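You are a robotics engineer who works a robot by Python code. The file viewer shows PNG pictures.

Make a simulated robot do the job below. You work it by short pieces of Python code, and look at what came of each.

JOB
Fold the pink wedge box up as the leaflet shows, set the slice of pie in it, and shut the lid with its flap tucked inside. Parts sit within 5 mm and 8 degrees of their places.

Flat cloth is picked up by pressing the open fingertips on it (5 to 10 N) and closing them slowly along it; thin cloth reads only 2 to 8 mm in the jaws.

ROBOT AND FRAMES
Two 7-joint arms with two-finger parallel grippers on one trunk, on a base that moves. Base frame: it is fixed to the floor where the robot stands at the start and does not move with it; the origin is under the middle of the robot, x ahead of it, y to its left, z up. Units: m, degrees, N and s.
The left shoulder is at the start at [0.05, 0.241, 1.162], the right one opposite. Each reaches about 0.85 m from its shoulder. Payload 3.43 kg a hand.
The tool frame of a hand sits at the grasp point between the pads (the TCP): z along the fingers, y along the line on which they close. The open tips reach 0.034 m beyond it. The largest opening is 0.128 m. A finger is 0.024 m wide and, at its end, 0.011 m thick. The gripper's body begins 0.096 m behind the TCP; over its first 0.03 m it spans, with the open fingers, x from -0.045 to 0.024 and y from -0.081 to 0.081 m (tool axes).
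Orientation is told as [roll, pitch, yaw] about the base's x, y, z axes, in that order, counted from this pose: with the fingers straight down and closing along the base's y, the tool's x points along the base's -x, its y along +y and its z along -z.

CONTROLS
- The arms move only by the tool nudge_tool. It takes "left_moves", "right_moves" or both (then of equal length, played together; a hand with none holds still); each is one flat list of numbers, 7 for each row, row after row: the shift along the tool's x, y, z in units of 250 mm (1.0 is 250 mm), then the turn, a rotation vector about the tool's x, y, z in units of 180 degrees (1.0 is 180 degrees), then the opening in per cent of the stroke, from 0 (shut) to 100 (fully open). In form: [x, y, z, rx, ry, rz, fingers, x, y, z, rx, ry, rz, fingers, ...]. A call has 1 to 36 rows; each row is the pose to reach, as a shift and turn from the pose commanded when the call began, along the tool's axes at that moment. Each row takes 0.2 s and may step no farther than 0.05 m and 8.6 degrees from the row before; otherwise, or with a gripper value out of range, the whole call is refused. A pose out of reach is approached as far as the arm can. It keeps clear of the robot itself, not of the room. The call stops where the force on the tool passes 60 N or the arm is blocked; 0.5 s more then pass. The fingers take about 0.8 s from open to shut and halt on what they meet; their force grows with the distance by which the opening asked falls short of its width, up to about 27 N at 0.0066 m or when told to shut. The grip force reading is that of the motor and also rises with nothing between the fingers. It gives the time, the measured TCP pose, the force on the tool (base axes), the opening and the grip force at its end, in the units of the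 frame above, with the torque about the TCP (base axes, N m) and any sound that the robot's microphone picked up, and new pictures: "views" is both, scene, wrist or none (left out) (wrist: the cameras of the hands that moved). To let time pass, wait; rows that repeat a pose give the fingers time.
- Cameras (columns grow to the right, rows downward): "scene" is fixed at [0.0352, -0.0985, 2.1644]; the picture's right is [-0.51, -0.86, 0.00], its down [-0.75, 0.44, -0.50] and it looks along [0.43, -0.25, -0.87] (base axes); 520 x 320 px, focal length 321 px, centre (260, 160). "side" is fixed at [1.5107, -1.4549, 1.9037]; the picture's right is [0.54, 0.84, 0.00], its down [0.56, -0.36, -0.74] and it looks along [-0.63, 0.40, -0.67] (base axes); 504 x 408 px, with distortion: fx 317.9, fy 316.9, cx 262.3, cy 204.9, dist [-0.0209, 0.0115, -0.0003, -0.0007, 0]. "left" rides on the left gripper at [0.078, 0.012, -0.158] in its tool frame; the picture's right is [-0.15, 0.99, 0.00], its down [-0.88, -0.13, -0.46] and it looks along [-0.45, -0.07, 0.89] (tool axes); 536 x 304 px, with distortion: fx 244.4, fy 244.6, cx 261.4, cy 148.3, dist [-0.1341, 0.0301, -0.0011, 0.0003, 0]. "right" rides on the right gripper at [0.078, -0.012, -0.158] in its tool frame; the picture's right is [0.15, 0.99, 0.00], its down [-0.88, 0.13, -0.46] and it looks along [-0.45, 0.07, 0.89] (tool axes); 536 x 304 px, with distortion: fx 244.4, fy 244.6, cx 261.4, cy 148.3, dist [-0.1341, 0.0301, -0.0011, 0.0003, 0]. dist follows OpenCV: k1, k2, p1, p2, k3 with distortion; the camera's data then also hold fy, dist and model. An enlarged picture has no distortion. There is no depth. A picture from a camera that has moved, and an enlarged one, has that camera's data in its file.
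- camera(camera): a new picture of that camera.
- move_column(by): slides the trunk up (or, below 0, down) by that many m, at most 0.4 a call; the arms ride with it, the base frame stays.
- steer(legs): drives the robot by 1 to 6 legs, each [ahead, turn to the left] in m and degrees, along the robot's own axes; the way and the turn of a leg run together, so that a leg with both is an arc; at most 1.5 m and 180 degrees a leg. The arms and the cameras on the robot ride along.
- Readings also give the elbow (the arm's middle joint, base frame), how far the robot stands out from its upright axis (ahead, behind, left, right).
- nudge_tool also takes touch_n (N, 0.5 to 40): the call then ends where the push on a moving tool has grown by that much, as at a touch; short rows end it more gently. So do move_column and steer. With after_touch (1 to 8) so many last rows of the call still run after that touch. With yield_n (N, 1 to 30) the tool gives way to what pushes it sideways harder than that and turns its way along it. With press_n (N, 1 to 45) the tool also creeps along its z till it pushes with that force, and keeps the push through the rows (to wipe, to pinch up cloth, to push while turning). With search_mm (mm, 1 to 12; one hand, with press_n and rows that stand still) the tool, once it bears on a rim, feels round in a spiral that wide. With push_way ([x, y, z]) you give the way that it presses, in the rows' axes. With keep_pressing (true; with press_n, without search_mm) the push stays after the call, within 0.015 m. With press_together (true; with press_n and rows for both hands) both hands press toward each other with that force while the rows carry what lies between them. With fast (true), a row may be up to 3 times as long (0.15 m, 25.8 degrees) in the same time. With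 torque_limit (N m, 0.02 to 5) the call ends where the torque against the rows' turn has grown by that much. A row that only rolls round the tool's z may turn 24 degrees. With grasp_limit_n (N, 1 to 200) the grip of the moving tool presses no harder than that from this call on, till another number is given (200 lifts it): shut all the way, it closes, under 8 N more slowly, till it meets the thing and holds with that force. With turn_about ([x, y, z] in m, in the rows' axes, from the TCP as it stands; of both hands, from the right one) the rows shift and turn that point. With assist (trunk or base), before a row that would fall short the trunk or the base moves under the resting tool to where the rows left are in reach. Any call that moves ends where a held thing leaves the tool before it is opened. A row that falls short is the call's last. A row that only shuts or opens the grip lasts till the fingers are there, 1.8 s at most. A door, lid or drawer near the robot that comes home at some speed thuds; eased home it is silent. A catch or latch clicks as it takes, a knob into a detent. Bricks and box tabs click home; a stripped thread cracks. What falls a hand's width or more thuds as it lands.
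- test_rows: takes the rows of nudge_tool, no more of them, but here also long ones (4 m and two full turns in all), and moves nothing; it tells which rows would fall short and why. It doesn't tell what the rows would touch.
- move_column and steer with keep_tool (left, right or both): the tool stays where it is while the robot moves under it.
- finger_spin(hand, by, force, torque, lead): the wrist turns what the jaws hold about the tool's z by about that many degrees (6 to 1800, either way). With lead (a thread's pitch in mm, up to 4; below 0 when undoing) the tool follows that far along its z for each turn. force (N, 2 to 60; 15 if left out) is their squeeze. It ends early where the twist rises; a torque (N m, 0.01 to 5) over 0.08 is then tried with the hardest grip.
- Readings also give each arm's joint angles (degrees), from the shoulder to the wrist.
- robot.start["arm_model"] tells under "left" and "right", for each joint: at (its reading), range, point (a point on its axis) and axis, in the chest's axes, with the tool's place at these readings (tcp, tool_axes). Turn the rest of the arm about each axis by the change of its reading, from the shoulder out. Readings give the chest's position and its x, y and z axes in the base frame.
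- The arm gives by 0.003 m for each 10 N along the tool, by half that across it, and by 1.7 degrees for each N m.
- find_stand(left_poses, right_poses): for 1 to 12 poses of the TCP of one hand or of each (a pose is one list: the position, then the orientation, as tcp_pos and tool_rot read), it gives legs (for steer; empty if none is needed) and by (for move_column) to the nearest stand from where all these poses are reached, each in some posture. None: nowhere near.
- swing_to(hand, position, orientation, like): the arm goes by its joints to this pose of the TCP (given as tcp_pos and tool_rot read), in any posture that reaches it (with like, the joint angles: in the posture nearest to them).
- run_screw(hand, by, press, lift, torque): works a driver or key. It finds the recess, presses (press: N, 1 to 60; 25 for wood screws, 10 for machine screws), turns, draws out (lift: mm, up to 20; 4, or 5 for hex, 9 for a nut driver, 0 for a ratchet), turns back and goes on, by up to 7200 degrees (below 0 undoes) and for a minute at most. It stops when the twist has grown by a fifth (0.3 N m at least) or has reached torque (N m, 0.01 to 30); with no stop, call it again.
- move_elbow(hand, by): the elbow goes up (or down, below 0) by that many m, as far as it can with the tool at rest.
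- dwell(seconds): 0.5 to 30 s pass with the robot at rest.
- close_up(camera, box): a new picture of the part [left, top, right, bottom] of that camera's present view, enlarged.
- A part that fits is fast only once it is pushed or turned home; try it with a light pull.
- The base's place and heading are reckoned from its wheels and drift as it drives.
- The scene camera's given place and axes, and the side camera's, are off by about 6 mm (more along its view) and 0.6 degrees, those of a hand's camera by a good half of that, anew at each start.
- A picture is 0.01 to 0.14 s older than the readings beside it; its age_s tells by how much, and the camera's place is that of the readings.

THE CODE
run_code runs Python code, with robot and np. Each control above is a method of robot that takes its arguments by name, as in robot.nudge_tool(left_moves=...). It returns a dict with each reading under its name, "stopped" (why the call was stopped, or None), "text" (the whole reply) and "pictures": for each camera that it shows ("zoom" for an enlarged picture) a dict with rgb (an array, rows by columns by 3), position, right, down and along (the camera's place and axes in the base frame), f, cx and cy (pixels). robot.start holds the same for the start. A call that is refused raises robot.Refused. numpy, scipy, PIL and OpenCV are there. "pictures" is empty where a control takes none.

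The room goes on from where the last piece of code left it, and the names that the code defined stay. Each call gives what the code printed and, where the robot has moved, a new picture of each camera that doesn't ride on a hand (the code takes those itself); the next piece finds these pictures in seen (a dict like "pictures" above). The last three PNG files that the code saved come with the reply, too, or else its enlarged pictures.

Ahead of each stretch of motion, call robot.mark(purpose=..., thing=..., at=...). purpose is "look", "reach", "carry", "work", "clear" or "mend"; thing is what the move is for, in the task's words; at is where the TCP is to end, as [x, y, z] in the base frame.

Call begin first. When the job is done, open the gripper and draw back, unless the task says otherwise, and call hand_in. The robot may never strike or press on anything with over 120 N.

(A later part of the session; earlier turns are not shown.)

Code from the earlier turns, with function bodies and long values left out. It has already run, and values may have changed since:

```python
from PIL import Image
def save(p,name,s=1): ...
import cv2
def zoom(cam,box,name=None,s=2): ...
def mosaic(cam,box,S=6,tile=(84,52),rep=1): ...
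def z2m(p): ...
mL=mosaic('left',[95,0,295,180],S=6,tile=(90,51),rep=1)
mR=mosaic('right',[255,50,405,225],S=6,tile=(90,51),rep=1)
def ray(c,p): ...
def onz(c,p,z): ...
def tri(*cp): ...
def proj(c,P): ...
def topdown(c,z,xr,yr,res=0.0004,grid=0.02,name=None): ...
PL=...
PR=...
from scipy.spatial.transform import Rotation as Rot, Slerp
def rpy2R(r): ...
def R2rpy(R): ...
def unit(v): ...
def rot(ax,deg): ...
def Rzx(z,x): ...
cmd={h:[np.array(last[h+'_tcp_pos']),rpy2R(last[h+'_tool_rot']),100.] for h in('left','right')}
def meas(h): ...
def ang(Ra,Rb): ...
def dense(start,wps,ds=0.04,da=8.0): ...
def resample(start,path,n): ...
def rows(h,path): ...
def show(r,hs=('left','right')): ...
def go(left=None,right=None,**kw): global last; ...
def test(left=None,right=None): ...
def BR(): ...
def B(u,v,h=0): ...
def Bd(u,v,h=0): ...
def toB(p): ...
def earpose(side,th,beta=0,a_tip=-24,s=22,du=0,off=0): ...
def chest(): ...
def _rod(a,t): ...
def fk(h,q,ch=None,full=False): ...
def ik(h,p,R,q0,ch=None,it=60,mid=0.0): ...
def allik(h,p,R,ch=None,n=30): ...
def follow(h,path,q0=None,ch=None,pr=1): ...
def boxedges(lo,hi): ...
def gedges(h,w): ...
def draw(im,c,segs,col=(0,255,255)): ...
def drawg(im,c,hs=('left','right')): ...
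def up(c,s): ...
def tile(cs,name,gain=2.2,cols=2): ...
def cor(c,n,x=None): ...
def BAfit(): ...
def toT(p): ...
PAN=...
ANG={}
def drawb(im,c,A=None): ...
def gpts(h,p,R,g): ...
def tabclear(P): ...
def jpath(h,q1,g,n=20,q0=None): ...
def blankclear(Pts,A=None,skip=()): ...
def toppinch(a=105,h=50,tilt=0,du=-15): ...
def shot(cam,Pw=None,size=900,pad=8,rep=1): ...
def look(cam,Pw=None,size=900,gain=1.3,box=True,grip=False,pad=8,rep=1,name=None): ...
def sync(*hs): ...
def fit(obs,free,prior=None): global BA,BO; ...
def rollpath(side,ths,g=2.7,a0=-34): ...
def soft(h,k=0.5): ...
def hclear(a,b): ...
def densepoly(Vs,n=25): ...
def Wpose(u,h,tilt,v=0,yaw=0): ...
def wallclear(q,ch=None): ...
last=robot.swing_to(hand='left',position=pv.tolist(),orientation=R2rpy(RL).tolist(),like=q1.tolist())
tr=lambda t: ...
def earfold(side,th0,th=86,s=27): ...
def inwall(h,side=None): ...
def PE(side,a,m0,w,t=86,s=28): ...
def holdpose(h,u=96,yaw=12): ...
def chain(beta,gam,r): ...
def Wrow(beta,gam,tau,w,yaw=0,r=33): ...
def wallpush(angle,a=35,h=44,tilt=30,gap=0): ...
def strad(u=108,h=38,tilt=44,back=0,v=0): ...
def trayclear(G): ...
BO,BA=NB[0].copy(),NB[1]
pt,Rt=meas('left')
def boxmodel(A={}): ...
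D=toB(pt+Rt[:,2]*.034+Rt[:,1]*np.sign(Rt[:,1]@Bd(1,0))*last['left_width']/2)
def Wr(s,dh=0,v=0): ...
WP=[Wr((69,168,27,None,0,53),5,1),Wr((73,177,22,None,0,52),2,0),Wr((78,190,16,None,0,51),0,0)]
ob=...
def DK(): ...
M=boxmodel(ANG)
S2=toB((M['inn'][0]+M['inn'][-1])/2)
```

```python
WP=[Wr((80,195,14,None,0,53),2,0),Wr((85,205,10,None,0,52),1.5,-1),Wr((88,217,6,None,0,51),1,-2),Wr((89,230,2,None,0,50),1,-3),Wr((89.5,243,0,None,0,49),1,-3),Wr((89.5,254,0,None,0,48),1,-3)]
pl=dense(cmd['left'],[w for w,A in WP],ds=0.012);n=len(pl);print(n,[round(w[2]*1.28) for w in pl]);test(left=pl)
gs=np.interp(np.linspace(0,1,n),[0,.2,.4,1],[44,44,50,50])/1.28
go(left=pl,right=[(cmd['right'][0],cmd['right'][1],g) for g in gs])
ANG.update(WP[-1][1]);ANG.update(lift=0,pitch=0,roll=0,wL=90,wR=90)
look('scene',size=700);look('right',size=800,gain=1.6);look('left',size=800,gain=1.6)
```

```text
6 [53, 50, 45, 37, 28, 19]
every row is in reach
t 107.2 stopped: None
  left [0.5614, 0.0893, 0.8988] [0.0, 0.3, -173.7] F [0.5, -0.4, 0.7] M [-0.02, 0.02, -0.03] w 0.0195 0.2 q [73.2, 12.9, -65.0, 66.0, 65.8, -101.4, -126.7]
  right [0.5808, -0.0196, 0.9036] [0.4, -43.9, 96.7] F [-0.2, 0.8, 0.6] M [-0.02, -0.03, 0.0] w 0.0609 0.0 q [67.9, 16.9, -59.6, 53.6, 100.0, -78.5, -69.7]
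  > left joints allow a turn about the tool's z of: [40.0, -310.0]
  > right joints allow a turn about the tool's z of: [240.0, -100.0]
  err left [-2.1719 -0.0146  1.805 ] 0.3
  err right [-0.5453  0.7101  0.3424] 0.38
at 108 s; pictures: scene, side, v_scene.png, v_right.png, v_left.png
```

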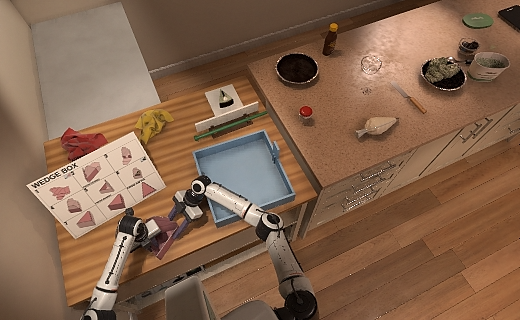

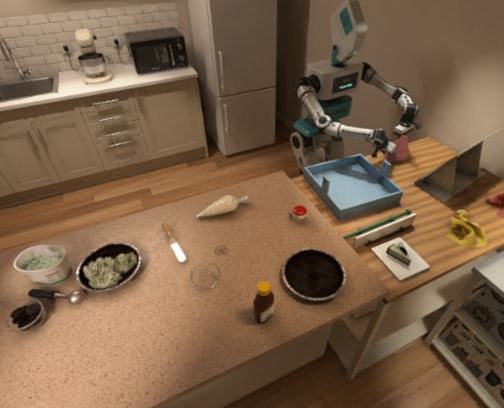

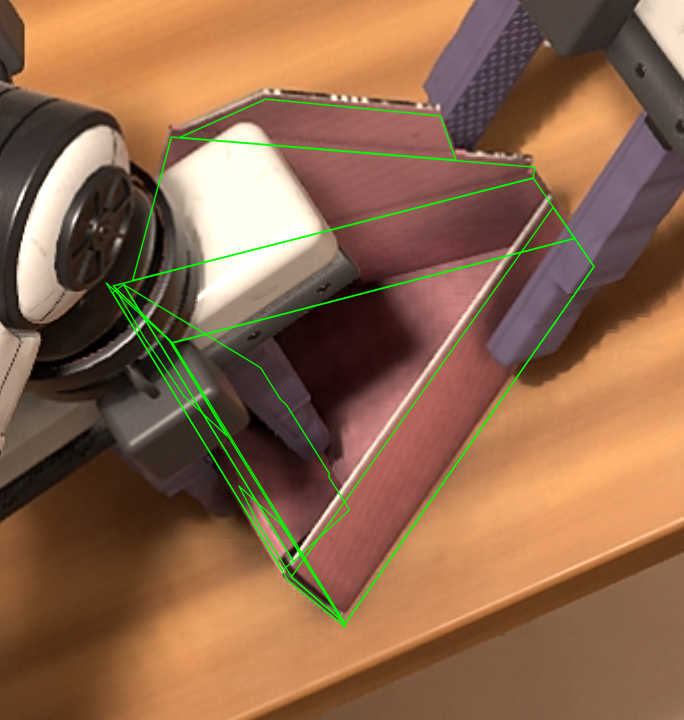

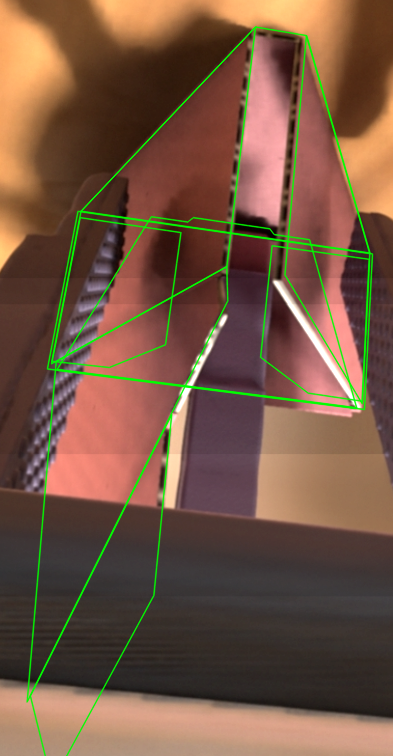

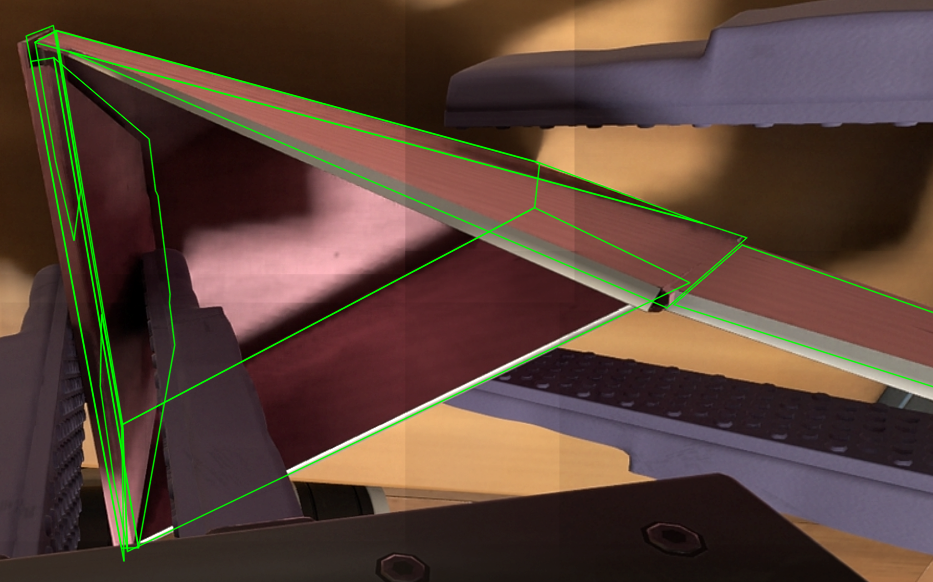

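```python
soft('left',0.5)
t=toB(cmd['left'][0]);print(t,DK())
pf=B(1.0,t[1],t[2]-1.2)
go(left=[(0.5*(pf+cmd['left'][0]),cmd['left'][1],10),(pf,cmd['left'][1],5),(pf,cmd['left'][1],0),(pf,cmd['left'][1],0)],grasp_limit_n=16);show(last,['right'])
ANG.update(back=90,sp=90,inn=90)
look('scene',size=700,box=False);look('right',size=800,gain=1.6,box=False);look('left',[B(0,70,70),B(60,-30,80),B(0,60,0),B(0,-70,70)],size=800,gain=2.5,box=False)
```

```text
[ 7.7833 -4.0802 57.0975] (array([17.4, -5. , 24. ]), array([-2.1, -5. , 24. ]))
t 109.5 stopped: None
  left [0.5615, 0.0961, 0.8963] [0.3, 0.4, -173.8] F [-0.1, 0.1, 1.7] M [-0.04, -0.01, -0.02] w 0.0054 15.8 q [73.4, 14.6, -66.2, 67.2, 67.1, -100.4, -126.7]
  > left_mean force: [0.15, 0.09, 1.25]
  > right_mean force: [0.0, -0.38, -0.21]
  > left joints allow a turn about the tool's z of: [40.0, -310.0]
  err left [-0.2411  0.0504 -0.3975] 0.4
t 109.5 stopped: None
  right [0.5809, -0.0205, 0.9029] [0.2, -43.8, 96.6] F [-0.1, -0.2, -0.4] M [-0.04, -0.01, -0.04] w 0.0493 0.6 q [67.7, 17.1, -59.6, 53.8, 99.9, -78.4, -69.7]
  > left_mean force: [0.15, 0.09, 1.25]
  > right_mean force: [0.0, -0.38, -0.21]
  > left joints allow a turn about the tool's z of: [40.0, -310.0]
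at 110 s; pictures: scene, side, v_scene.png, v_right.png, v_left.png
```

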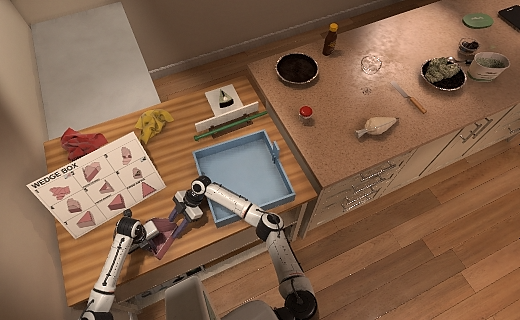

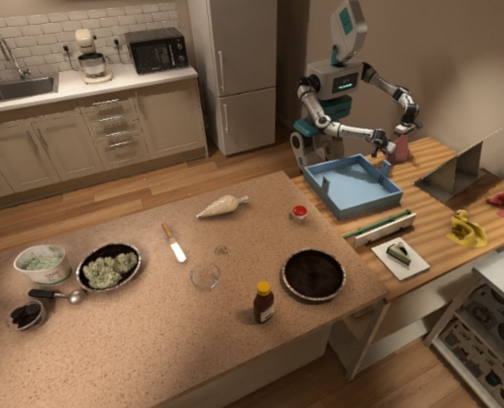

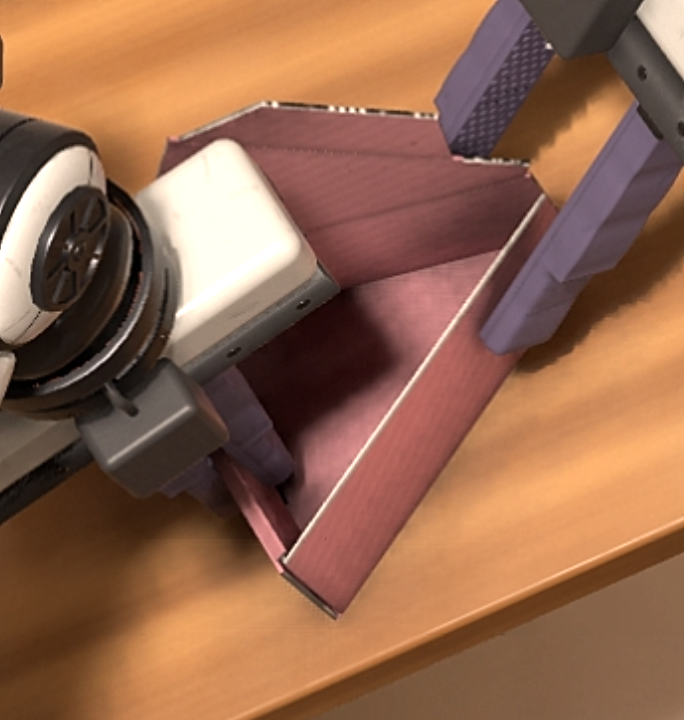

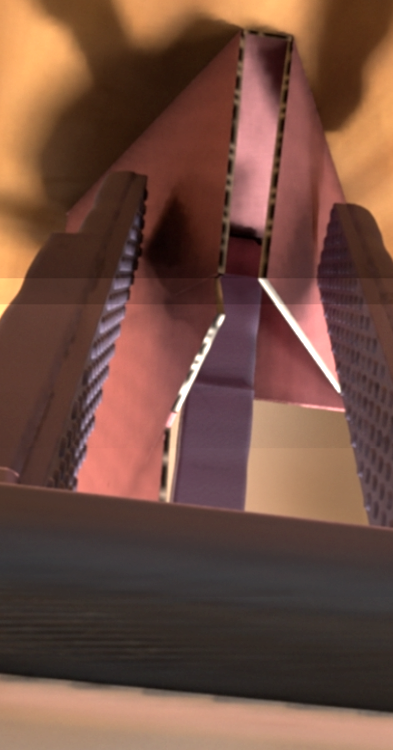

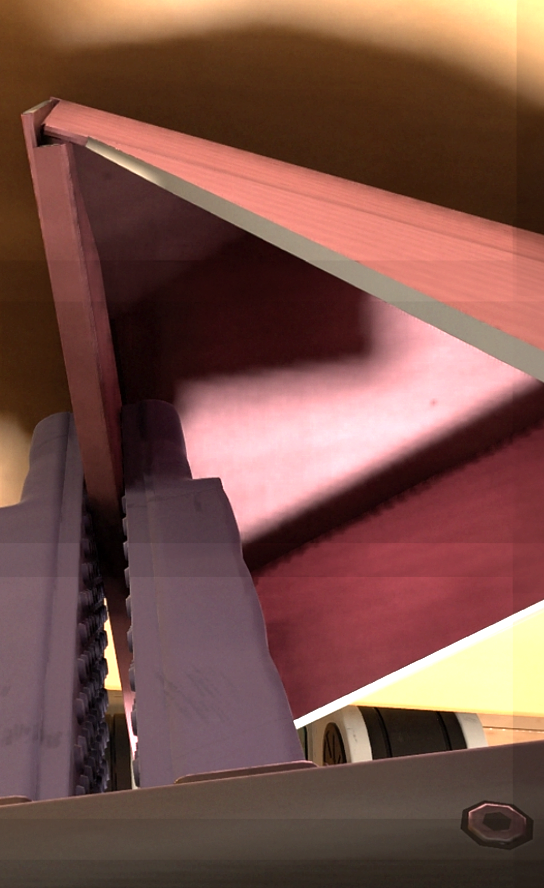

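```python
print(last['text'])
c=look('right',[B(0,-25,-5),B(15,25,15),B(15,-25,-5),B(0,25,15)],box=False,size=900,rep=6,gain=3,pad=3)
```

```text
time: 109.5
left_tcp_pos: [0.5615, 0.0961, 0.8963]
left_tool_rot: [0.3, 0.4, -173.8]
left_force: [-0.1, 0.1, 1.7]
left_mean force: [0.15, 0.09, 1.25]
left_moment: [-0.04, -0.01, -0.02]
left_width: 0.0054
left_finger_force: 15.8
left_joint angles: [73.4, 14.6, -66.2, 67.2, 67.1, -100.4, -126.7]
left_elbow: [0.3452, 0.3001, 1.0797]
right_tcp_pos: [0.5809, -0.0205, 0.9029]
right_tool_rot: [0.2, -43.8, 96.6]
right_force: [-0.1, -0.2, -0.4]
right_mean force: [0.0, -0.38, -0.21]
right_moment: [-0.04, -0.01, -0.04]
right_width: 0.0493
right_finger_force: 0.6
right_joint angles: [67.7, 17.1, -59.6, 53.8, 99.9, -78.4, -69.7]
right_elbow: [0.3324, -0.3158, 1.0575]
left joints allow a turn about the tool's z of: [40.0, -310.0]
trunk travel left (down, up): [-0.334, 0.068]
robot x, y, heading: [-0.0039, -0.0037, 0.3]
stands out: [0.661, 0.28, 0.375, 0.389]
chest position: [-0.0004, -0.0001, 1.1616]
chest axes: [[1.0, 0.0, 0.0001], [0.0, 1.0, 0.0], [-0.0001, 0.0, 1.0]]
at 110 s; pictures: v_right.png
```

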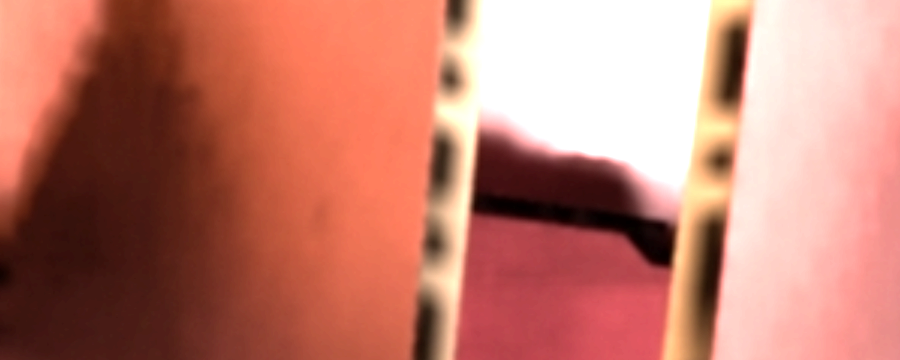

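```python
fit([('scene','wR',3,(285,561)),('scene','wR',2,(543,195)),('scene','back',0,(336,618)),('scene','lid',3,(166,138)),('right','base',1,(290,38)),('right','base',2,(243,33)),('right','wR',2,(261,279)),('right','wL',2,(221,276)),('left','back',2,(22,115))],['x','y','yaw','wR','wL','lift'])
print(DK());ANG['lift']=0
def spinepose(h,v=-38,u=None,tilt=52,az=25):
    t=np.radians(tilt);a=np.radians(az);z=Bd(-np.sin(t)*np.sin(a),np.sin(t)*np.cos(a),-np.cos(t));R=Rzx(z,[0,0,-1])
    return B(DK()[0][0]-2 if u is None else u,v,h)-R[:,0]*.0115-z*.034,R
sync('right')
ps,Rs=spinepose(76)
pr=dense(cmd['right'],[(cmd['right'][0]-cmd['right'][1][:,2]*.015,cmd['right'][1],48),(B(178,-10,100),cmd['right'][1],40),(B(130,-75,125),Slerp([0,1],Rot.from_matrix([cmd['right'][1],Rs]))(.45).as_matrix(),5),(ps+Bd(.01,-.015,.015),Rs,0),(ps,Rs,0)])
GL=gpts('left',*meas('left'),4)
for w in pr: G=gpts('right',*w);print(toB(w[0]).round(),blankclear(G),hclear(G,GL),trayclear(G))
test(right=pr+[spinepose(55)+(0,)]);follow('right',pr,pr=4)
```

```text
BO [0.5663 0.099  0.8408] BA -78.73 T [[ 54.4 115.8  -1.2]] {'wR': 85.8, 'eR': 112.0, 'wL': 93.5, 'lid': -0.7, 'eL': 112.0, 'back': 90.0, 'sp': 90.0, 'inn': 90.0, 'pitch': 0.0, 'roll': 0.0, 'lift': 20.9} res [  2.9  -1.4  -4.8  -9.2   0.5  -5.1 -10.    1.4  11.9 -26.    0.9 -27.2   9.5  23.3  -2.7  23.2  -5.4  -0.5]
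(array([ 4.8, -5.3, 21.5]), array([-0.6, -4.8, 21.5]))
[130. -10.  73.] (7.6, 'wL') 78 35
[154. -10.  86.] (15.1, 'lid') 99 34
[178. -10. 100.] (26.2, 'lid') 107 32
[166. -26. 106.] (17.7, 'lid') 92 54
[154. -43. 113.] (21.4, 'lid') 80 73
[142. -59. 119.] (31.8, 'wR') 69 76
[130. -75. 125.] (46.4, 'wR') 62 80
[108. -74. 124.] (39.4, 'wR') 49 77
[ 86. -73. 123.] (33.5, 'wR') 39 82
[ 65. -73. 123.] (29.1, 'wR') 31 96
[ 43. -72. 122.] (26.9, 'wR') 22 120
[ 21. -71. 121.] (24.1, 'sp') 16 151
[ 11. -56. 106.] (9.1, 'back') 5 146
every row is in reach
0 [ 68.  18. -59.  55. 100. -80. -69.] err 0.0000 elbow [ 0.33 -0.32  1.06]
4 [ 64.  34. -57.  82.  97. -70. -46.] err 0.0000 elbow [ 0.29 -0.4   1.06]
8 [ 61.  36. -64. 112.  60. -57.  13.] err 0.0000 elbow [ 0.28 -0.41  1.04]
12 [ 58.  17. -70. 110.  26. -71.  47.] err 0.0000 elbow [ 0.31 -0.32  1.01]
at 110 s; pictures: scene, side
```

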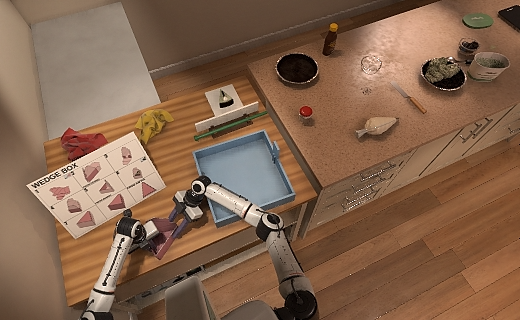

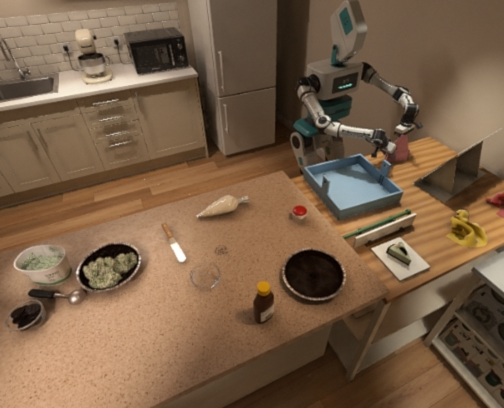

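```python
BA=-83.8;ANG.update(wR=90,wL=90,lift=0)
fit([('scene','wR',3,(285,561)),('scene','wR',2,(543,195)),('scene','back',0,(336,618)),('scene','lid',3,(166,138)),('left','back',2,(22,115))],['x','y','wR','wL'])
print(DK())
ps,Rs=spinepose(76,v=-42)
pr=dense(cmd['right'],[(cmd['right'][0]-cmd['right'][1][:,2]*.015,cmd['right'][1],48),(B(178,-10,100),cmd['right'][1],40),(B(130,-75,125),Slerp([0,1],Rot.from_matrix([cmd['right'][1],Rs]))(.45).as_matrix(),5),(ps+Bd(.01,-.015,.015),Rs,0),(ps,Rs,0)])
print(hclear(gpts('right',*pr[-1]),GL),min(blankclear(gpts('right',*w)) for w in pr))
robot.mark(purpose='reach',thing="wedge box's top fold (press the tab home)",at=ps.tolist())
go(right=pr,grasp_limit_n=200)
look('scene',size=700);look('right',size=900,gain=1.8,box=False)
```

```text
BO [0.5677 0.098  0.8408] BA -83.80 T [[ 55.9 114.9  -1.2]] {'wR': 92.6, 'eR': 112.0, 'wL': 90.7, 'lid': -0.7, 'eL': 112.0, 'back': 90.0, 'sp': 90.0, 'inn': 90.0, 'pitch': 0.0, 'roll': 0.0, 'lift': 0.0} res [-1.8  2.1 -0.3  1.4  1.8  1.6  0.6 -0.1  2.3 -4.2]
(array([ 4.1, -6.2, 21.5]), array([-1.3, -6.2, 21.5]))
6 (9.1, 'back')
t 112.6 stopped: None
  right [0.5095, 0.0809, 0.9442] [-0.1, -52.1, 31.4] F [0.4, 0.2, 0.0] M [-0.02, 0.02, 0.0] w 0.0 19.8 q [56.7, 14.2, -70.1, 109.9, 20.8, -76.3, 51.6]
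  > right joints allow a turn about the tool's z of: [130.0, -260.0]
  err right [ 0.1577 -0.2511 -2.5946] 0.17
at 113 s; pictures: scene, side, v_scene.png, v_right.png
```

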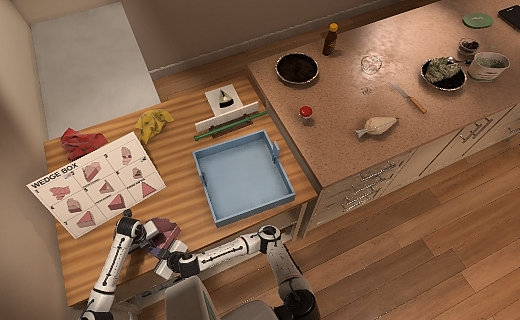

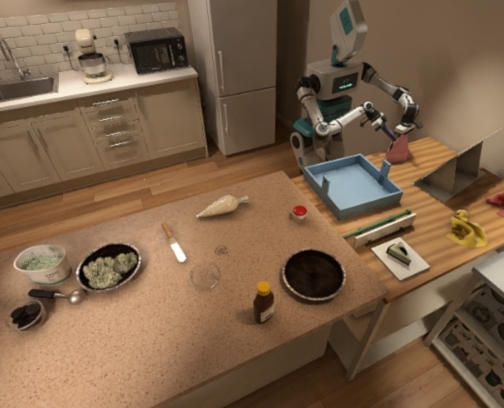

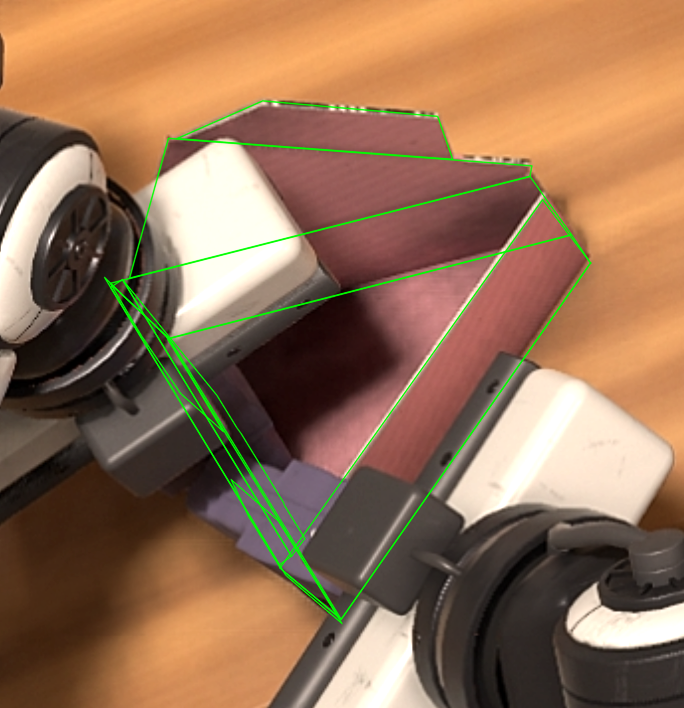

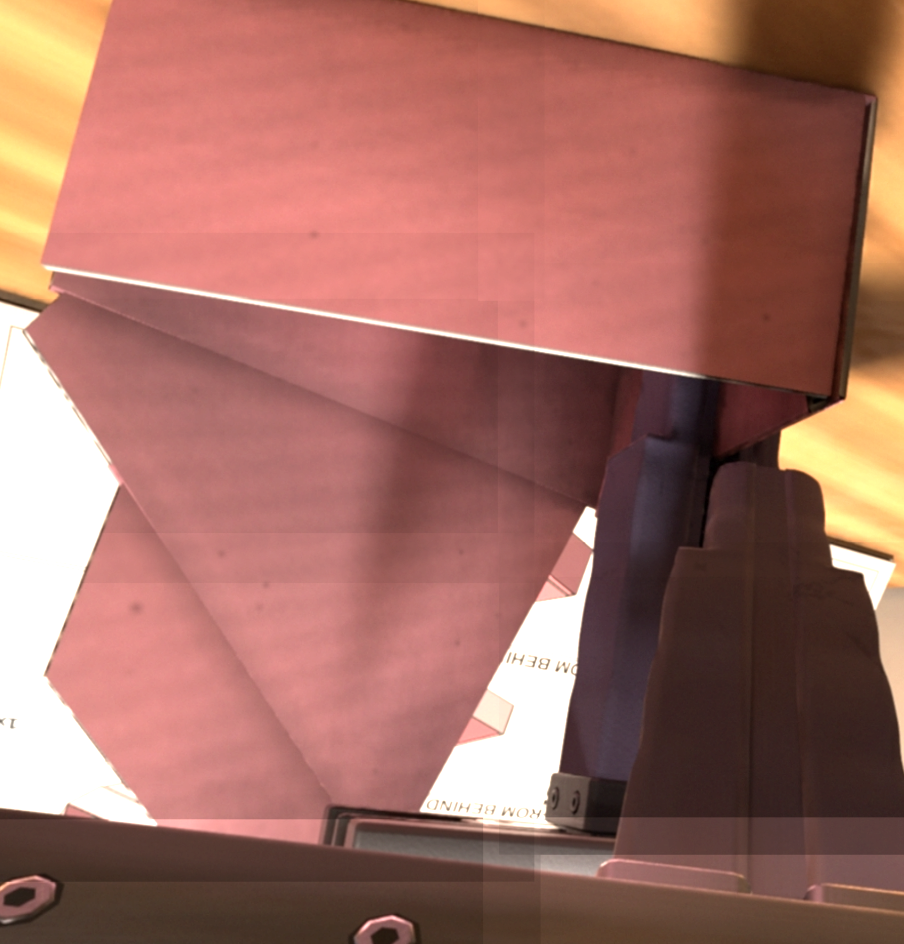

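```python
cz0=look('left',[B(-4,66,67),B(12,45,67),B(-4,45,67),B(12,66,67)],size=500,gain=2,box=False,rep=3,name='z0.png',pad=2)
robot.mark(purpose='work',thing="wedge box's top fold (press the tab home)",at=spinepose(66,v=-42)[0].tolist())
go(left=[tuple(cmd['left'])],grasp_limit_n=5)
sync('right');p0,Q0,_=cmd['right']
go(right=[(p0,Q0,0)]*7,press_n=16,push_way=(Q0.T@[0,0,-1]).tolist(),keep_pressing=True);show(last,['left']);sync('right')
p1,Q1=meas('right');print('tip edge h',toB(p1+Q1[:,2]*.034+Q1[:,0]*.0115))
cz1=look('left',[B(-4,66,67),B(12,45,67),B(-4,45,67),B(12,66,67)],size=500,gain=2,box=False,rep=3,name='z1.png',pad=2)
look('right',[B(-10,-66,80),B(25,-45,50),B(-10,-60,-5),B(25,-60,-5)],size=700,gain=2,box=False)
```

```text
t 113.3 stopped: None
  left [0.5616, 0.0957, 0.8966] [0.0, 0.2, -173.6] F [-0.4, 0.7, 1.4] M [-0.11, -0.07, -0.01] w 0.0057 6.0 q [73.6, 14.2, -66.2, 66.5, 67.2, -100.7, -126.8]
  > left_mean force: [-0.26, 0.3, 0.91]
  > right_mean force: [0.12, 0.03, 0.2]
  > left joints allow a turn about the tool's z of: [40.0, -310.0]
  err left [-0.1411 -0.3496 -0.0975] 0.11
t 114.9 stopped: None
  right [0.5098, 0.0822, 0.9365] [0.1, -53.7, 31.6] F [-0.3, 1.1, 14.8] M [0.13, -0.25, 0.03] w 0.0 20.2 q [54.8, 14.8, -70.9, 109.9, 17.9, -73.6, 52.0]
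  > left_mean force: [1.07, -0.15, 0.53]
  > right_mean force: [-0.18, 0.57, 9.4]
  > right_still pressing with: 16
  > right joints allow a turn about the tool's z of: [120.0, -260.0]
  err right [ 0.5  1.5 -7.7] 1.5
t 114.9 stopped: None
  left [0.5618, 0.0945, 0.895] [-0.1, 0.2, -173.6] F [2.2, 0.0, -1.0] M [0.0, -0.04, 0.01] w 0.0061 6.8 q [73.6, 14.0, -66.4, 66.2, 67.1, -100.7, -126.9]
  > left_mean force: [1.07, -0.15, 0.53]
  > right_mean force: [-0.18, 0.57, 9.4]
  > right_still pressing with: 16
  > right joints allow a turn about the tool's z of: [120.0, -260.0]
tip edge h [  0.5506 -40.7198  66.3034]
at 115 s; pictures: scene, side, z0.png, z1.png, v_right.png
```

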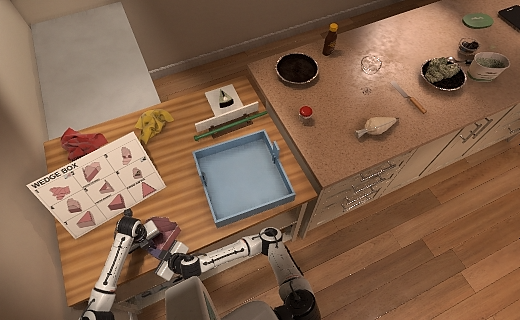

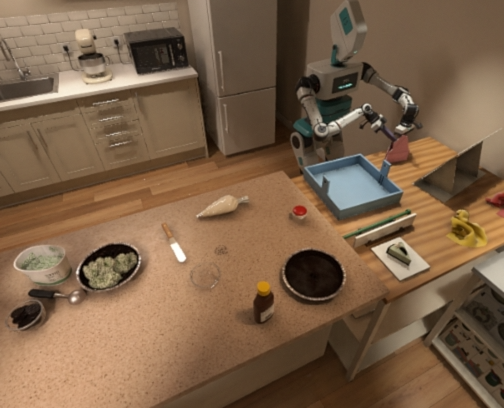

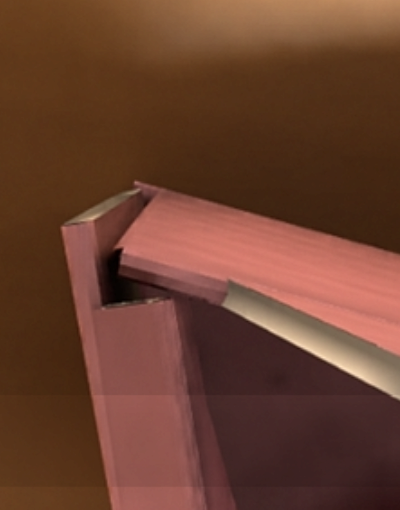

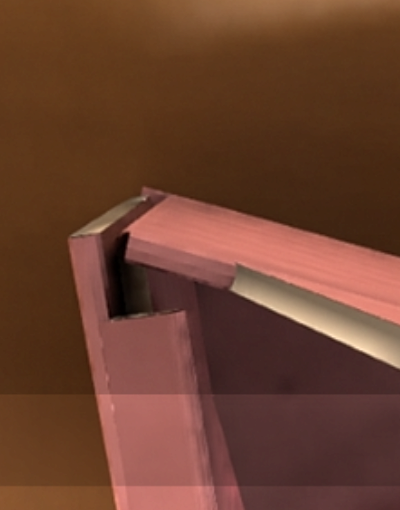

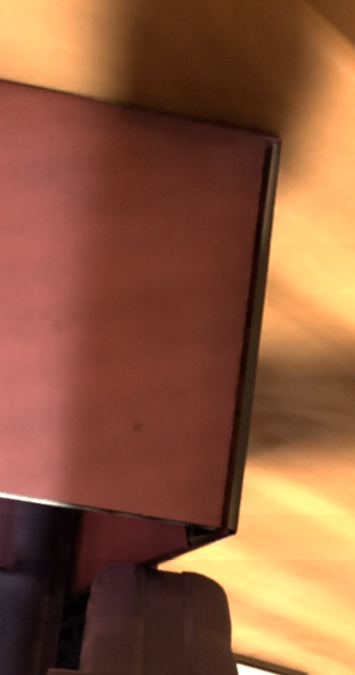

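```python
soft('left',0.6)
pl,Rl,_=cmd['left']
go(left=[(pl+Bd(.002,0),Rl,8),(pl+Bd(.004,0),Rl,15)],grasp_limit_n=200);show(last,['right'])
look('left',[B(-4,66,67),B(30,-45,0),B(-4,-45,67),B(30,50,0)],size=1000,gain=3,box=False,rep=3,pad=2)
```

```text
t 116.6 stopped: None
  left [0.5625, 0.0922, 0.8977] [-0.1, 0.3, -173.6] F [1.0, 0.0, -0.5] M [-0.01, -0.01, 0.01] w 0.0189 0.0 q [73.7, 13.5, -66.4, 65.7, 67.0, -100.6, -126.8]
  > right_still pressing with: 16
  > left joints allow a turn about the tool's z of: [40.0, -310.0]
  err left [0.2916 1.0568 2.021 ] 0.13
t 116.6 stopped: None
  right [0.5104, 0.0831, 0.9358] [0.0, -53.8, 31.6] F [0.3, 0.5, 15.4] M [0.14, -0.29, -0.02] w 0.0 20.9 q [54.7, 14.8, -71.0, 109.9, 17.6, -73.5, 52.0]
  > right_still pressing with: 16
  > left joints allow a turn about the tool's z of: [40.0, -310.0]
at 117 s; pictures: scene, side, v_left.png
```

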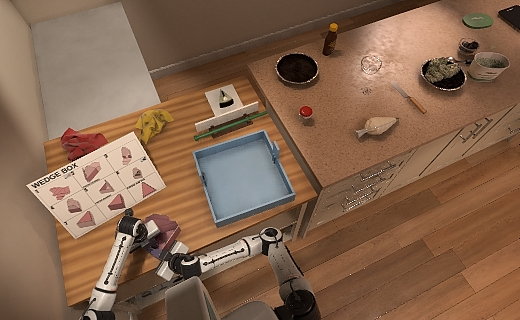

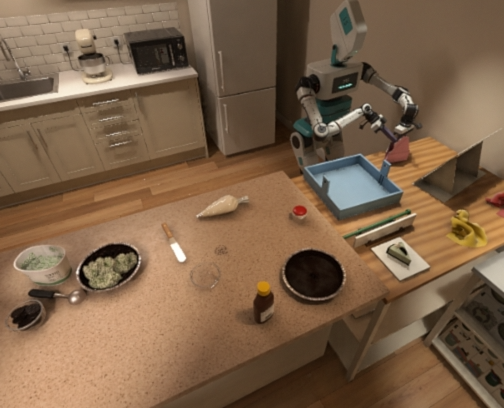

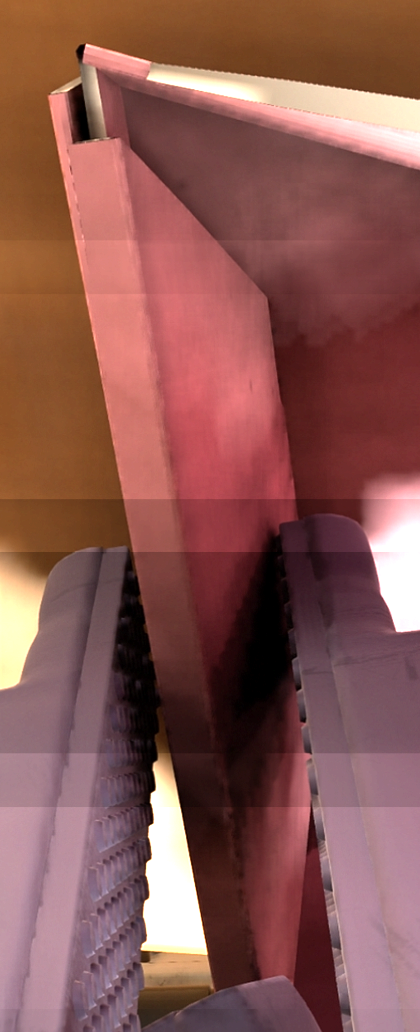

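```python
sync('left');print(DK());vv=DK()[0][1]
def Fpose(u,h,tau,w=19):
    t=np.array([np.cos(np.radians(tau)),np.sin(np.radians(tau))]);m=np.array([u,h])-t*w/2;return Wpose(m[0],m[1],tau,vv)+(w/1.28,)
p1=[Fpose(14,15,-3),Fpose(9,8,-6)];p2=[Fpose(u,8,-6) for u in(7,5.5,4,3,2,1,0,-1)]
test(left=p1+p2);print(blankclear(gpts('left',*p1[-1]),skip=('inn','sp','back','base','eL','eR')))
robot.mark(purpose='work',thing="wedge box's inner panel (push the tab home)",at=p2[3][0].tolist())
go(left=p1)
r=go(left=p2,touch_n=6);show(last,['right']);print(DK())
if r['stopped']: sync('left')
look('left',[B(-4,66,67),B(30,-45,0),B(-4,-45,67),B(30,50,0)],size=1000,gain=3,box=False,rep=3,pad=2)
```

```text
(array([14.6, -5.6, 22.9]), array([-4.3, -5.7, 22.9]))
every row is in reach
(8.2, 'flap')
t 117.5 stopped: None
  left [0.562, 0.0935, 0.8814] [-5.7, -0.1, -174.1] F [-0.4, -0.5, 0.0] M [-0.03, -0.02, 0.02] w 0.019 0.4 q [74.4, 9.9, -69.7, 61.0, 64.7, -101.9, -127.7]
  > right_still pressing with: 16
  > left joints allow a turn about the tool's z of: [40.0, -310.0]
  err left [-0.4992 -0.7936 -2.2068] 0.44
t 119.6 stopped: None
  left [0.5623, 0.1, 0.883] [-5.3, 0.2, -174.1] F [1.7, -4.9, 0.0] M [-0.18, -0.03, 0.03] w 0.0199 2.0 q [74.0, 11.7, -69.3, 63.0, 64.7, -101.9, -127.6]
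  > right_still pressing with: 16
  > left joints allow a turn about the tool's z of: [40.0, -310.0]
  err left [ 0.8808 -4.2351 -0.6068] 0.79
t 119.6 stopped: None
  right [0.5094, 0.0823, 0.935] [0.3, -53.9, 31.6] F [0.0, 2.4, 15.0] M [0.18, -0.29, -0.01] w 0.0 20.2 q [54.7, 14.8, -71.0, 109.9, 17.7, -73.3, 52.0]
  > right_still pressing with: 16
  > left joints allow a turn about the tool's z of: [40.0, -310.0]
(array([ 4.2, -5.1,  7.4]), array([-15.6,  -5. ,   9.3]))
at 120 s; pictures: scene, side, v_left.png
```

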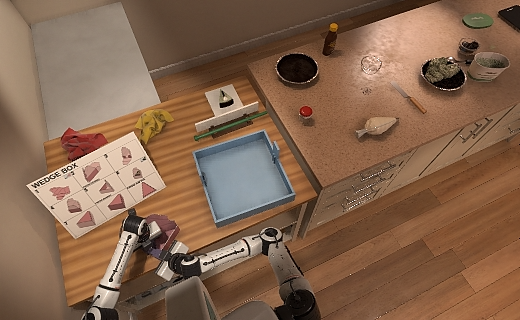

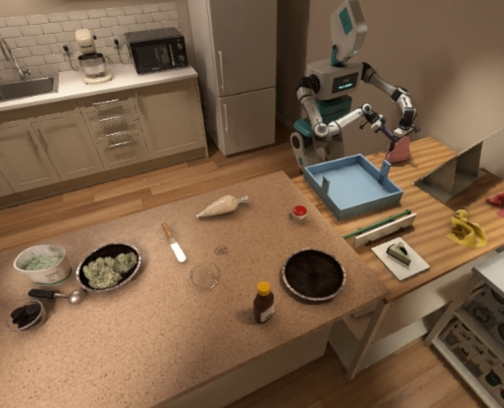

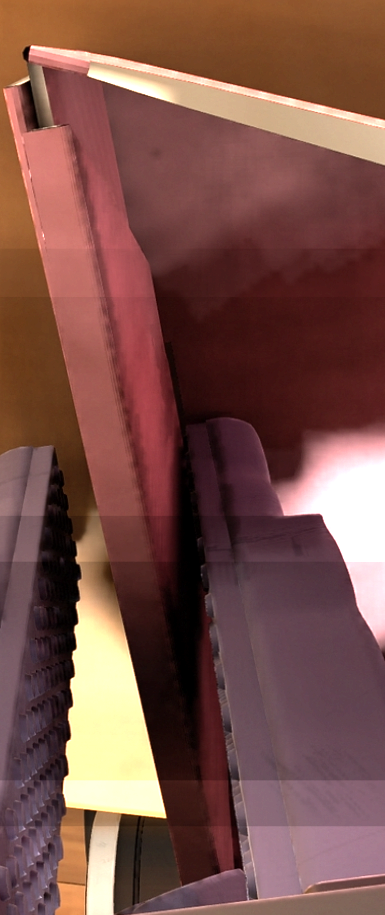

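```python
c=look('left',[B(-2,40,0),B(14,5,0),B(-2,5,12),B(14,40,0)],size=900,gain=5,box=False,rep=8,pad=2)
print([toB(onz(c,p,BO[2])).round(1) for p in[(0,0),(100,0),(0,100)]])
```

```text
[array([-3.7, 44.2,  0. ]), array([ 1.1, 43.5,  0. ]), array([-4.4, 39.7,  0. ])]
at 120 s; pictures: v_left.png
```

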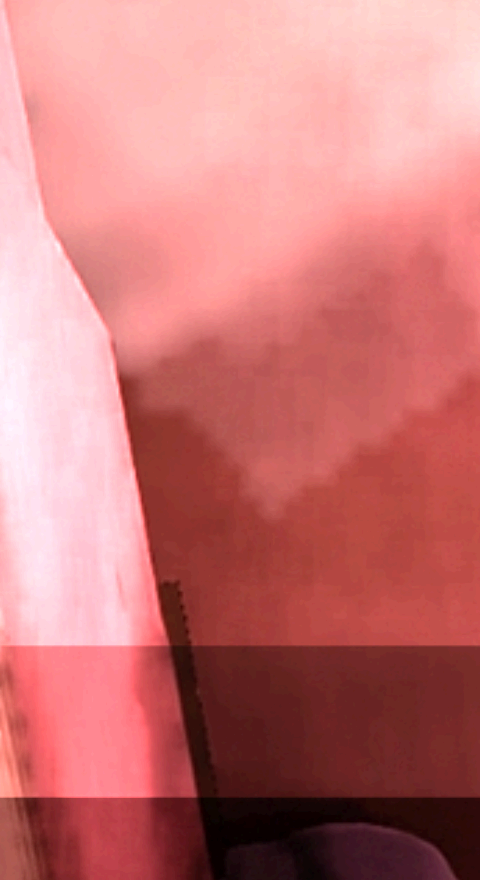

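```python
go(left=[Fpose(-1,6,-6),Fpose(-1,4,-6),Fpose(-1,4,-6)]);show(last,['right']);print(DK())
go(left=[Fpose(3,4.5,-6),Fpose(7,6,-6),Fpose(12,8,-6)]);print(DK())
look('left',[B(-4,66,67),B(30,-45,0),B(-4,-45,67),B(30,50,0)],size=1000,gain=3,box=False,rep=3,pad=2)
```

```text
t 120.4 stopped: None
  left [0.5626, 0.1017, 0.88] [-5.3, 0.2, -174.1] F [0.8, -4.8, 3.5] M [-0.19, -0.06, 0.1] w 0.0201 2.3 q [73.8, 11.7, -69.3, 63.0, 64.6, -101.6, -127.8]
  > right_still pressing with: 16
  > left joints allow a turn about the tool's z of: [40.0, -310.0]
  err left [ 1.1808 -2.5351  0.3932] 0.79
t 120.4 stopped: None
  right [0.5093, 0.0824, 0.9349] [0.3, -53.9, 31.6] F [-0.5, 2.7, 14.7] M [0.17, -0.33, 0.06] w 0.0 20.3 q [54.7, 14.8, -71.0, 109.8, 17.7, -73.2, 52.0]
  > right_still pressing with: 16
  > left joints allow a turn about the tool's z of: [40.0, -310.0]
(array([ 2.6, -4.6,  4.4]), array([-17.4,  -4.5,   6.3]))
t 121.3 stopped: None
  left [0.5625, 0.093, 0.8826] [-6.0, -0.2, -174.0] F [-1.6, 1.3, -0.1] M [-0.05, 0.02, 0.04] w 0.0193 0.9 q [74.4, 9.5, -69.7, 60.6, 64.3, -102.0, -127.7]
  > right_still pressing with: 16
  > left joints allow a turn about the tool's z of: [40.0, -310.0]
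  err left [-0.3232  1.6888 -1.0068] 0.28
(array([10.4, -5.9,  7. ]), array([-8.8, -5.8,  9. ]))
at 121 s; pictures: scene, side, v_left.png
```

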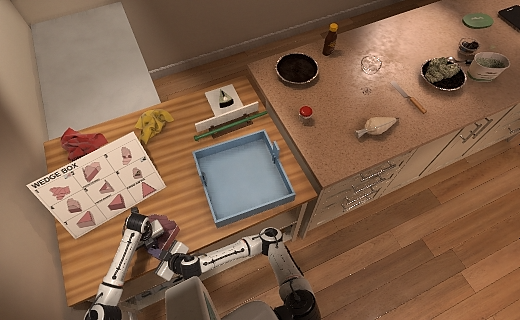

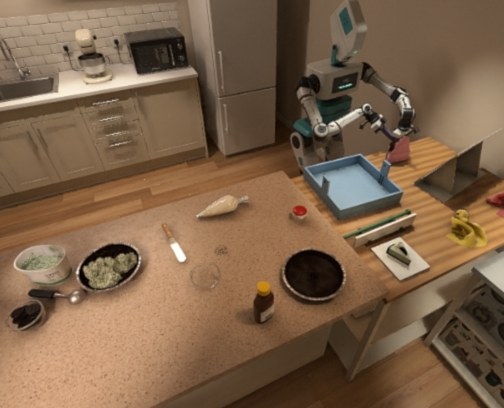

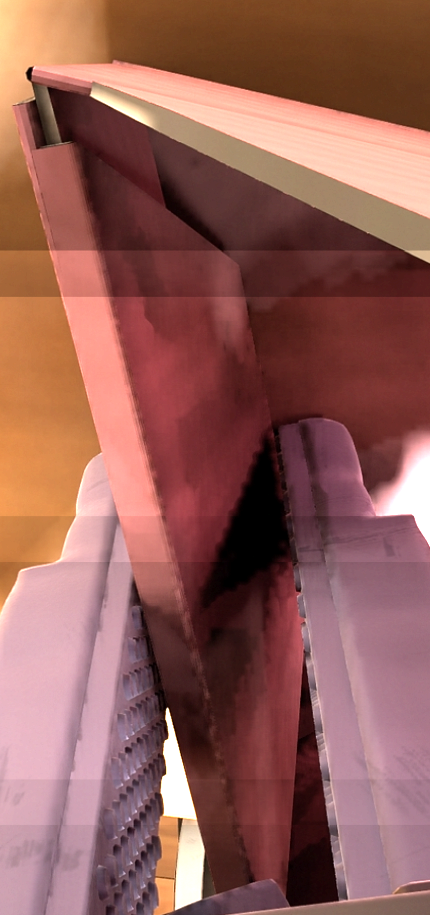

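```python
import matplotlib; matplotlib.use('Agg'); import matplotlib.pyplot as plt
fig,axs=plt.subplots(2,3,figsize=(15,8))
for row,(c,PP) in enumerate(((cor(mL,'left'),PL),(cor(mR,'right'),PR))):
    z=0.8416;W={k:onz(c,p,z) for k,p in PP.items()}
    O=(W['baseR']+W['baseL'])/2;v=unit(W['baseL']-W['baseR']+W['backL']-W['backR']);u=np.array([v[1],-v[0],0])
    print({k:np.round([(p-O)@u*1000,(p-O)@v*1000],2).tolist() for k,p in W.items() if k[:2] in('ba','sp','sl','in','ta')})
    def prof(us,vs):
        U,Vv=np.meshgrid(us,vs,indexing='ij');uv=proj(c,O+(U.ravel()[:,None]*u+Vv.ravel()[:,None]*v)/1000).reshape(U.shape+(2,)).astype(np.float32)
        return cv2.remap(c['rgb'][...,2].astype(np.float32),uv[...,0],uv[...,1],cv2.INTER_LINEAR).mean(1)
    for ax,(a,b,vs) in zip(axs[row],[(-9,9,[(-50,-25),(-12,0)]),(-80,-58,[(-45,0),(-61,-59.5)]),(-140,-130,[(-12,12),(-29,-20)])]):
        us=np.arange(a,b,.1)
        for v0,v1 in vs: p=prof(us,np.linspace(v0,v1,80));ax.plot(us,(p-p.min())/(np.ptp(p)+1e-6))
        ax.grid();ax.set_xticks(np.arange(a,b+1,2))
plt.tight_layout();plt.savefig('a.png',dpi=75)
```

```text
Traceback (most recent call last):
  File "code86", line 1, in <module>
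    import matplotlib; matplotlib.use('Agg'); import matplotlib.pyplot as plt
    ^^^^^^^^^^^^^^^^^
ModuleNotFoundError: No module named 'matplotlib'
at 121 s; pictures: none, as the robot has not moved
```

```python
img=np.full((700,1500,3),255,np.uint8)
for row,(c,PP) in enumerate(((cor(mL,'left'),PL),(cor(mR,'right'),PR))):
    z=0.8416;W={k:onz(c,p,z) for k,p in PP.items()}
    O=(W['baseR']+W['baseL'])/2;v=unit(W['baseL']-W['baseR']+W['backL']-W['backR']);u=np.array([v[1],-v[0],0])
    print({k:np.round([(p-O)@u*1000,(p-O)@v*1000],2).tolist() for k,p in W.items() if k[:2] in('ba','sp','sl','in','ta')})
    def prof(us,vs):
        U,Vv=np.meshgrid(us,vs,indexing='ij');uv=proj(c,O+(U.ravel()[:,None]*u+Vv.ravel()[:,None]*v)/1000).reshape(U.shape+(2,)).astype(np.float32)
        return cv2.remap(c['rgb'][...,2].astype(np.float32),uv[...,0],uv[...,1],cv2.INTER_LINEAR).mean(1)
    for col,(a,b,vs) in enumerate([(-10,10,[(-50,-25),(-12,0)]),(-80,-58,[(-45,0),(-61,-59.5)]),(-140,-130,[(-12,12),(-29,-20)])]):
        us=np.arange(a,b,.1);X=lambda q:col*500+20+(q-a)/(b-a)*460
        for q in range(a,b+1,2): cv2.line(img,(int(X(q)),row*350+10),(int(X(q)),row*350+320),(200,200,200));cv2.putText(img,str(q),(int(X(q))-12,row*350+338),0,.4,(0,0,0))
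        for (v0,v1),cl_ in zip(vs,((255,0,0),(0,0,255))):
            p=prof(us,np.linspace(v0,v1,80));p=(p-p.min())/(np.ptp(p)+1e-6);cv2.polylines(img,[np.stack([X(us),row*350+320-300*p],1).astype(np.int32)],False,cl_)
Image.fromarray(img).save('a.png')
```

```text
{'baseR': [0.01, -62.36], 'baseL': [-0.01, 62.36], 'backR': [-66.92, -62.03], 'backL': [-66.9, 62.06], 'sp0R': [-67.03, -58.06], 'sp1R': [-71.34, -57.56], 'sp0L': [-66.81, 57.61], 'sp1L': [-71.34, 57.55], 'slot1': [4.05, -18.21], 'slot2': [3.83, 17.34], 'slot3': [0.45, 17.69], 'slot4': [0.38, -17.94]}
{'baseR': [0.07, -62.36], 'baseL': [-0.07, 62.36], 'backR': [-67.0, -62.58], 'backL': [-66.86, 61.89], 'inR': [-134.05, -31.12], 'inL': [-133.99, 31.01], 'tab0': [-134.19, -16.98], 'tab1': [-136.02, -15.17], 'tab2': [-135.87, 14.85], 'tab3': [-134.01, 17.01]}
at 121 s; pictures: a.png
```

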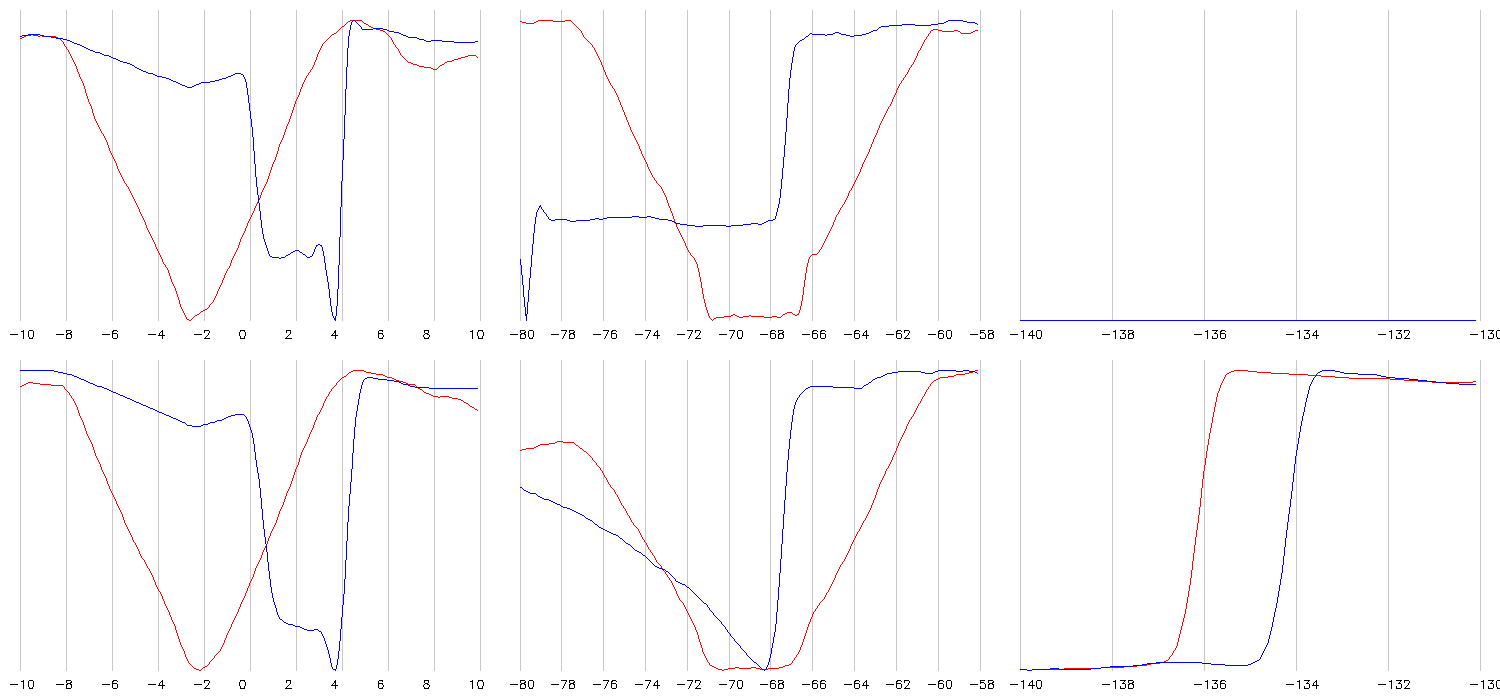

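```python
for c,PP,sg in ((cor(mL,'left'),PL,1),(cor(mR,'right'),PR,-1)):
    z=0.8416;W={k:onz(c,p,z) for k,p in PP.items()}
    O=(W['baseR']+W['baseL'])/2;v=unit(W['baseL']-W['baseR']+W['backL']-W['backR']);u=np.array([v[1],-v[0],0])
    ax=u*.9232-sg*v*.3843;n=u*.3843+sg*v*.9232;O2=O+sg*v*.061
    def prof2(A,S,axis):
        U,Vv=np.meshgrid(A,S,indexing='ij');uv=proj(c,O2+(U.ravel()[:,None]*ax+Vv.ravel()[:,None]*n)/1000).reshape(U.shape+(2,)).astype(np.float32)
        return cv2.remap(c['rgb'][...,2].astype(np.float32),uv[...,0],uv[...,1],cv2.INTER_LINEAR).mean(axis)
    def cen(xs,p):
        p=p-np.linspace(p[:8].mean(),p[-8:].mean(),len(p));w=np.maximum(-p-.4*(-p).max(),0);return round(float((xs*w).sum()/w.sum()),2)
    S=np.arange(-9,9,.1)
    print('side crease',[cen(S,prof2(np.linspace(a,a+25,50),S,0)) for a in((15,40) if sg>0 else(15,55,95))])
    print('ear crease',cen(S,prof2(S,np.linspace(12,35,50),1)))
    if sg>0: print('lid crease',cen(S+64,prof2(np.linspace(70,120,50),S+64,0)))
    print({k:np.round([(p-O2)@ax*1000,(p-O2)@n*1000],1).tolist() for k,p in W.items() if k[0] in'ewlf'})
c=look('right',[B(-6,-64,72),B(12,-30,60),B(-6,-30,75),B(12,-60,58)],size=1000,gain=2.5,box=False,rep=8,pad=2)
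```

```text
side crease [-0.57, -0.66]
ear crease 0.31
lid crease 63.23
{'earRin': [19.5, -144.2], 'earLin': [-41.5, 2.7], 'earLo': [-41.5, 50.9], 'earLo2': [-21.0, 62.7], 'earLr': [0.3, 63.3], 'wallL': [0.5, 64.6], 'lidb': [6.7, 64.8], 'lidc': [52.1, 168.8], 'flap0': [54.3, 167.0], 'flap1': [84.5, 179.0], 'flap2': [127.6, 133.3], 'flap3': [123.5, 95.6], 'lidtip': [143.6, 72.9], 'wLtip': [140.8, 63.9], 'wRb': [92.4, -157.4]}
side crease [0.45, 0.93, 0.25]
ear crease -0.03
{'earRin': [-42.2, 3.2], 'earRo': [-42.1, 51.3], 'earRo2': [-22.5, 63.3], 'wRb': [0.0, 64.3], 'wRt': [141.5, 64.7], 'wLtip': [191.3, -57.2], 'lidtip': [199.9, -61.3]}
at 121 s; pictures: v_right.png
```

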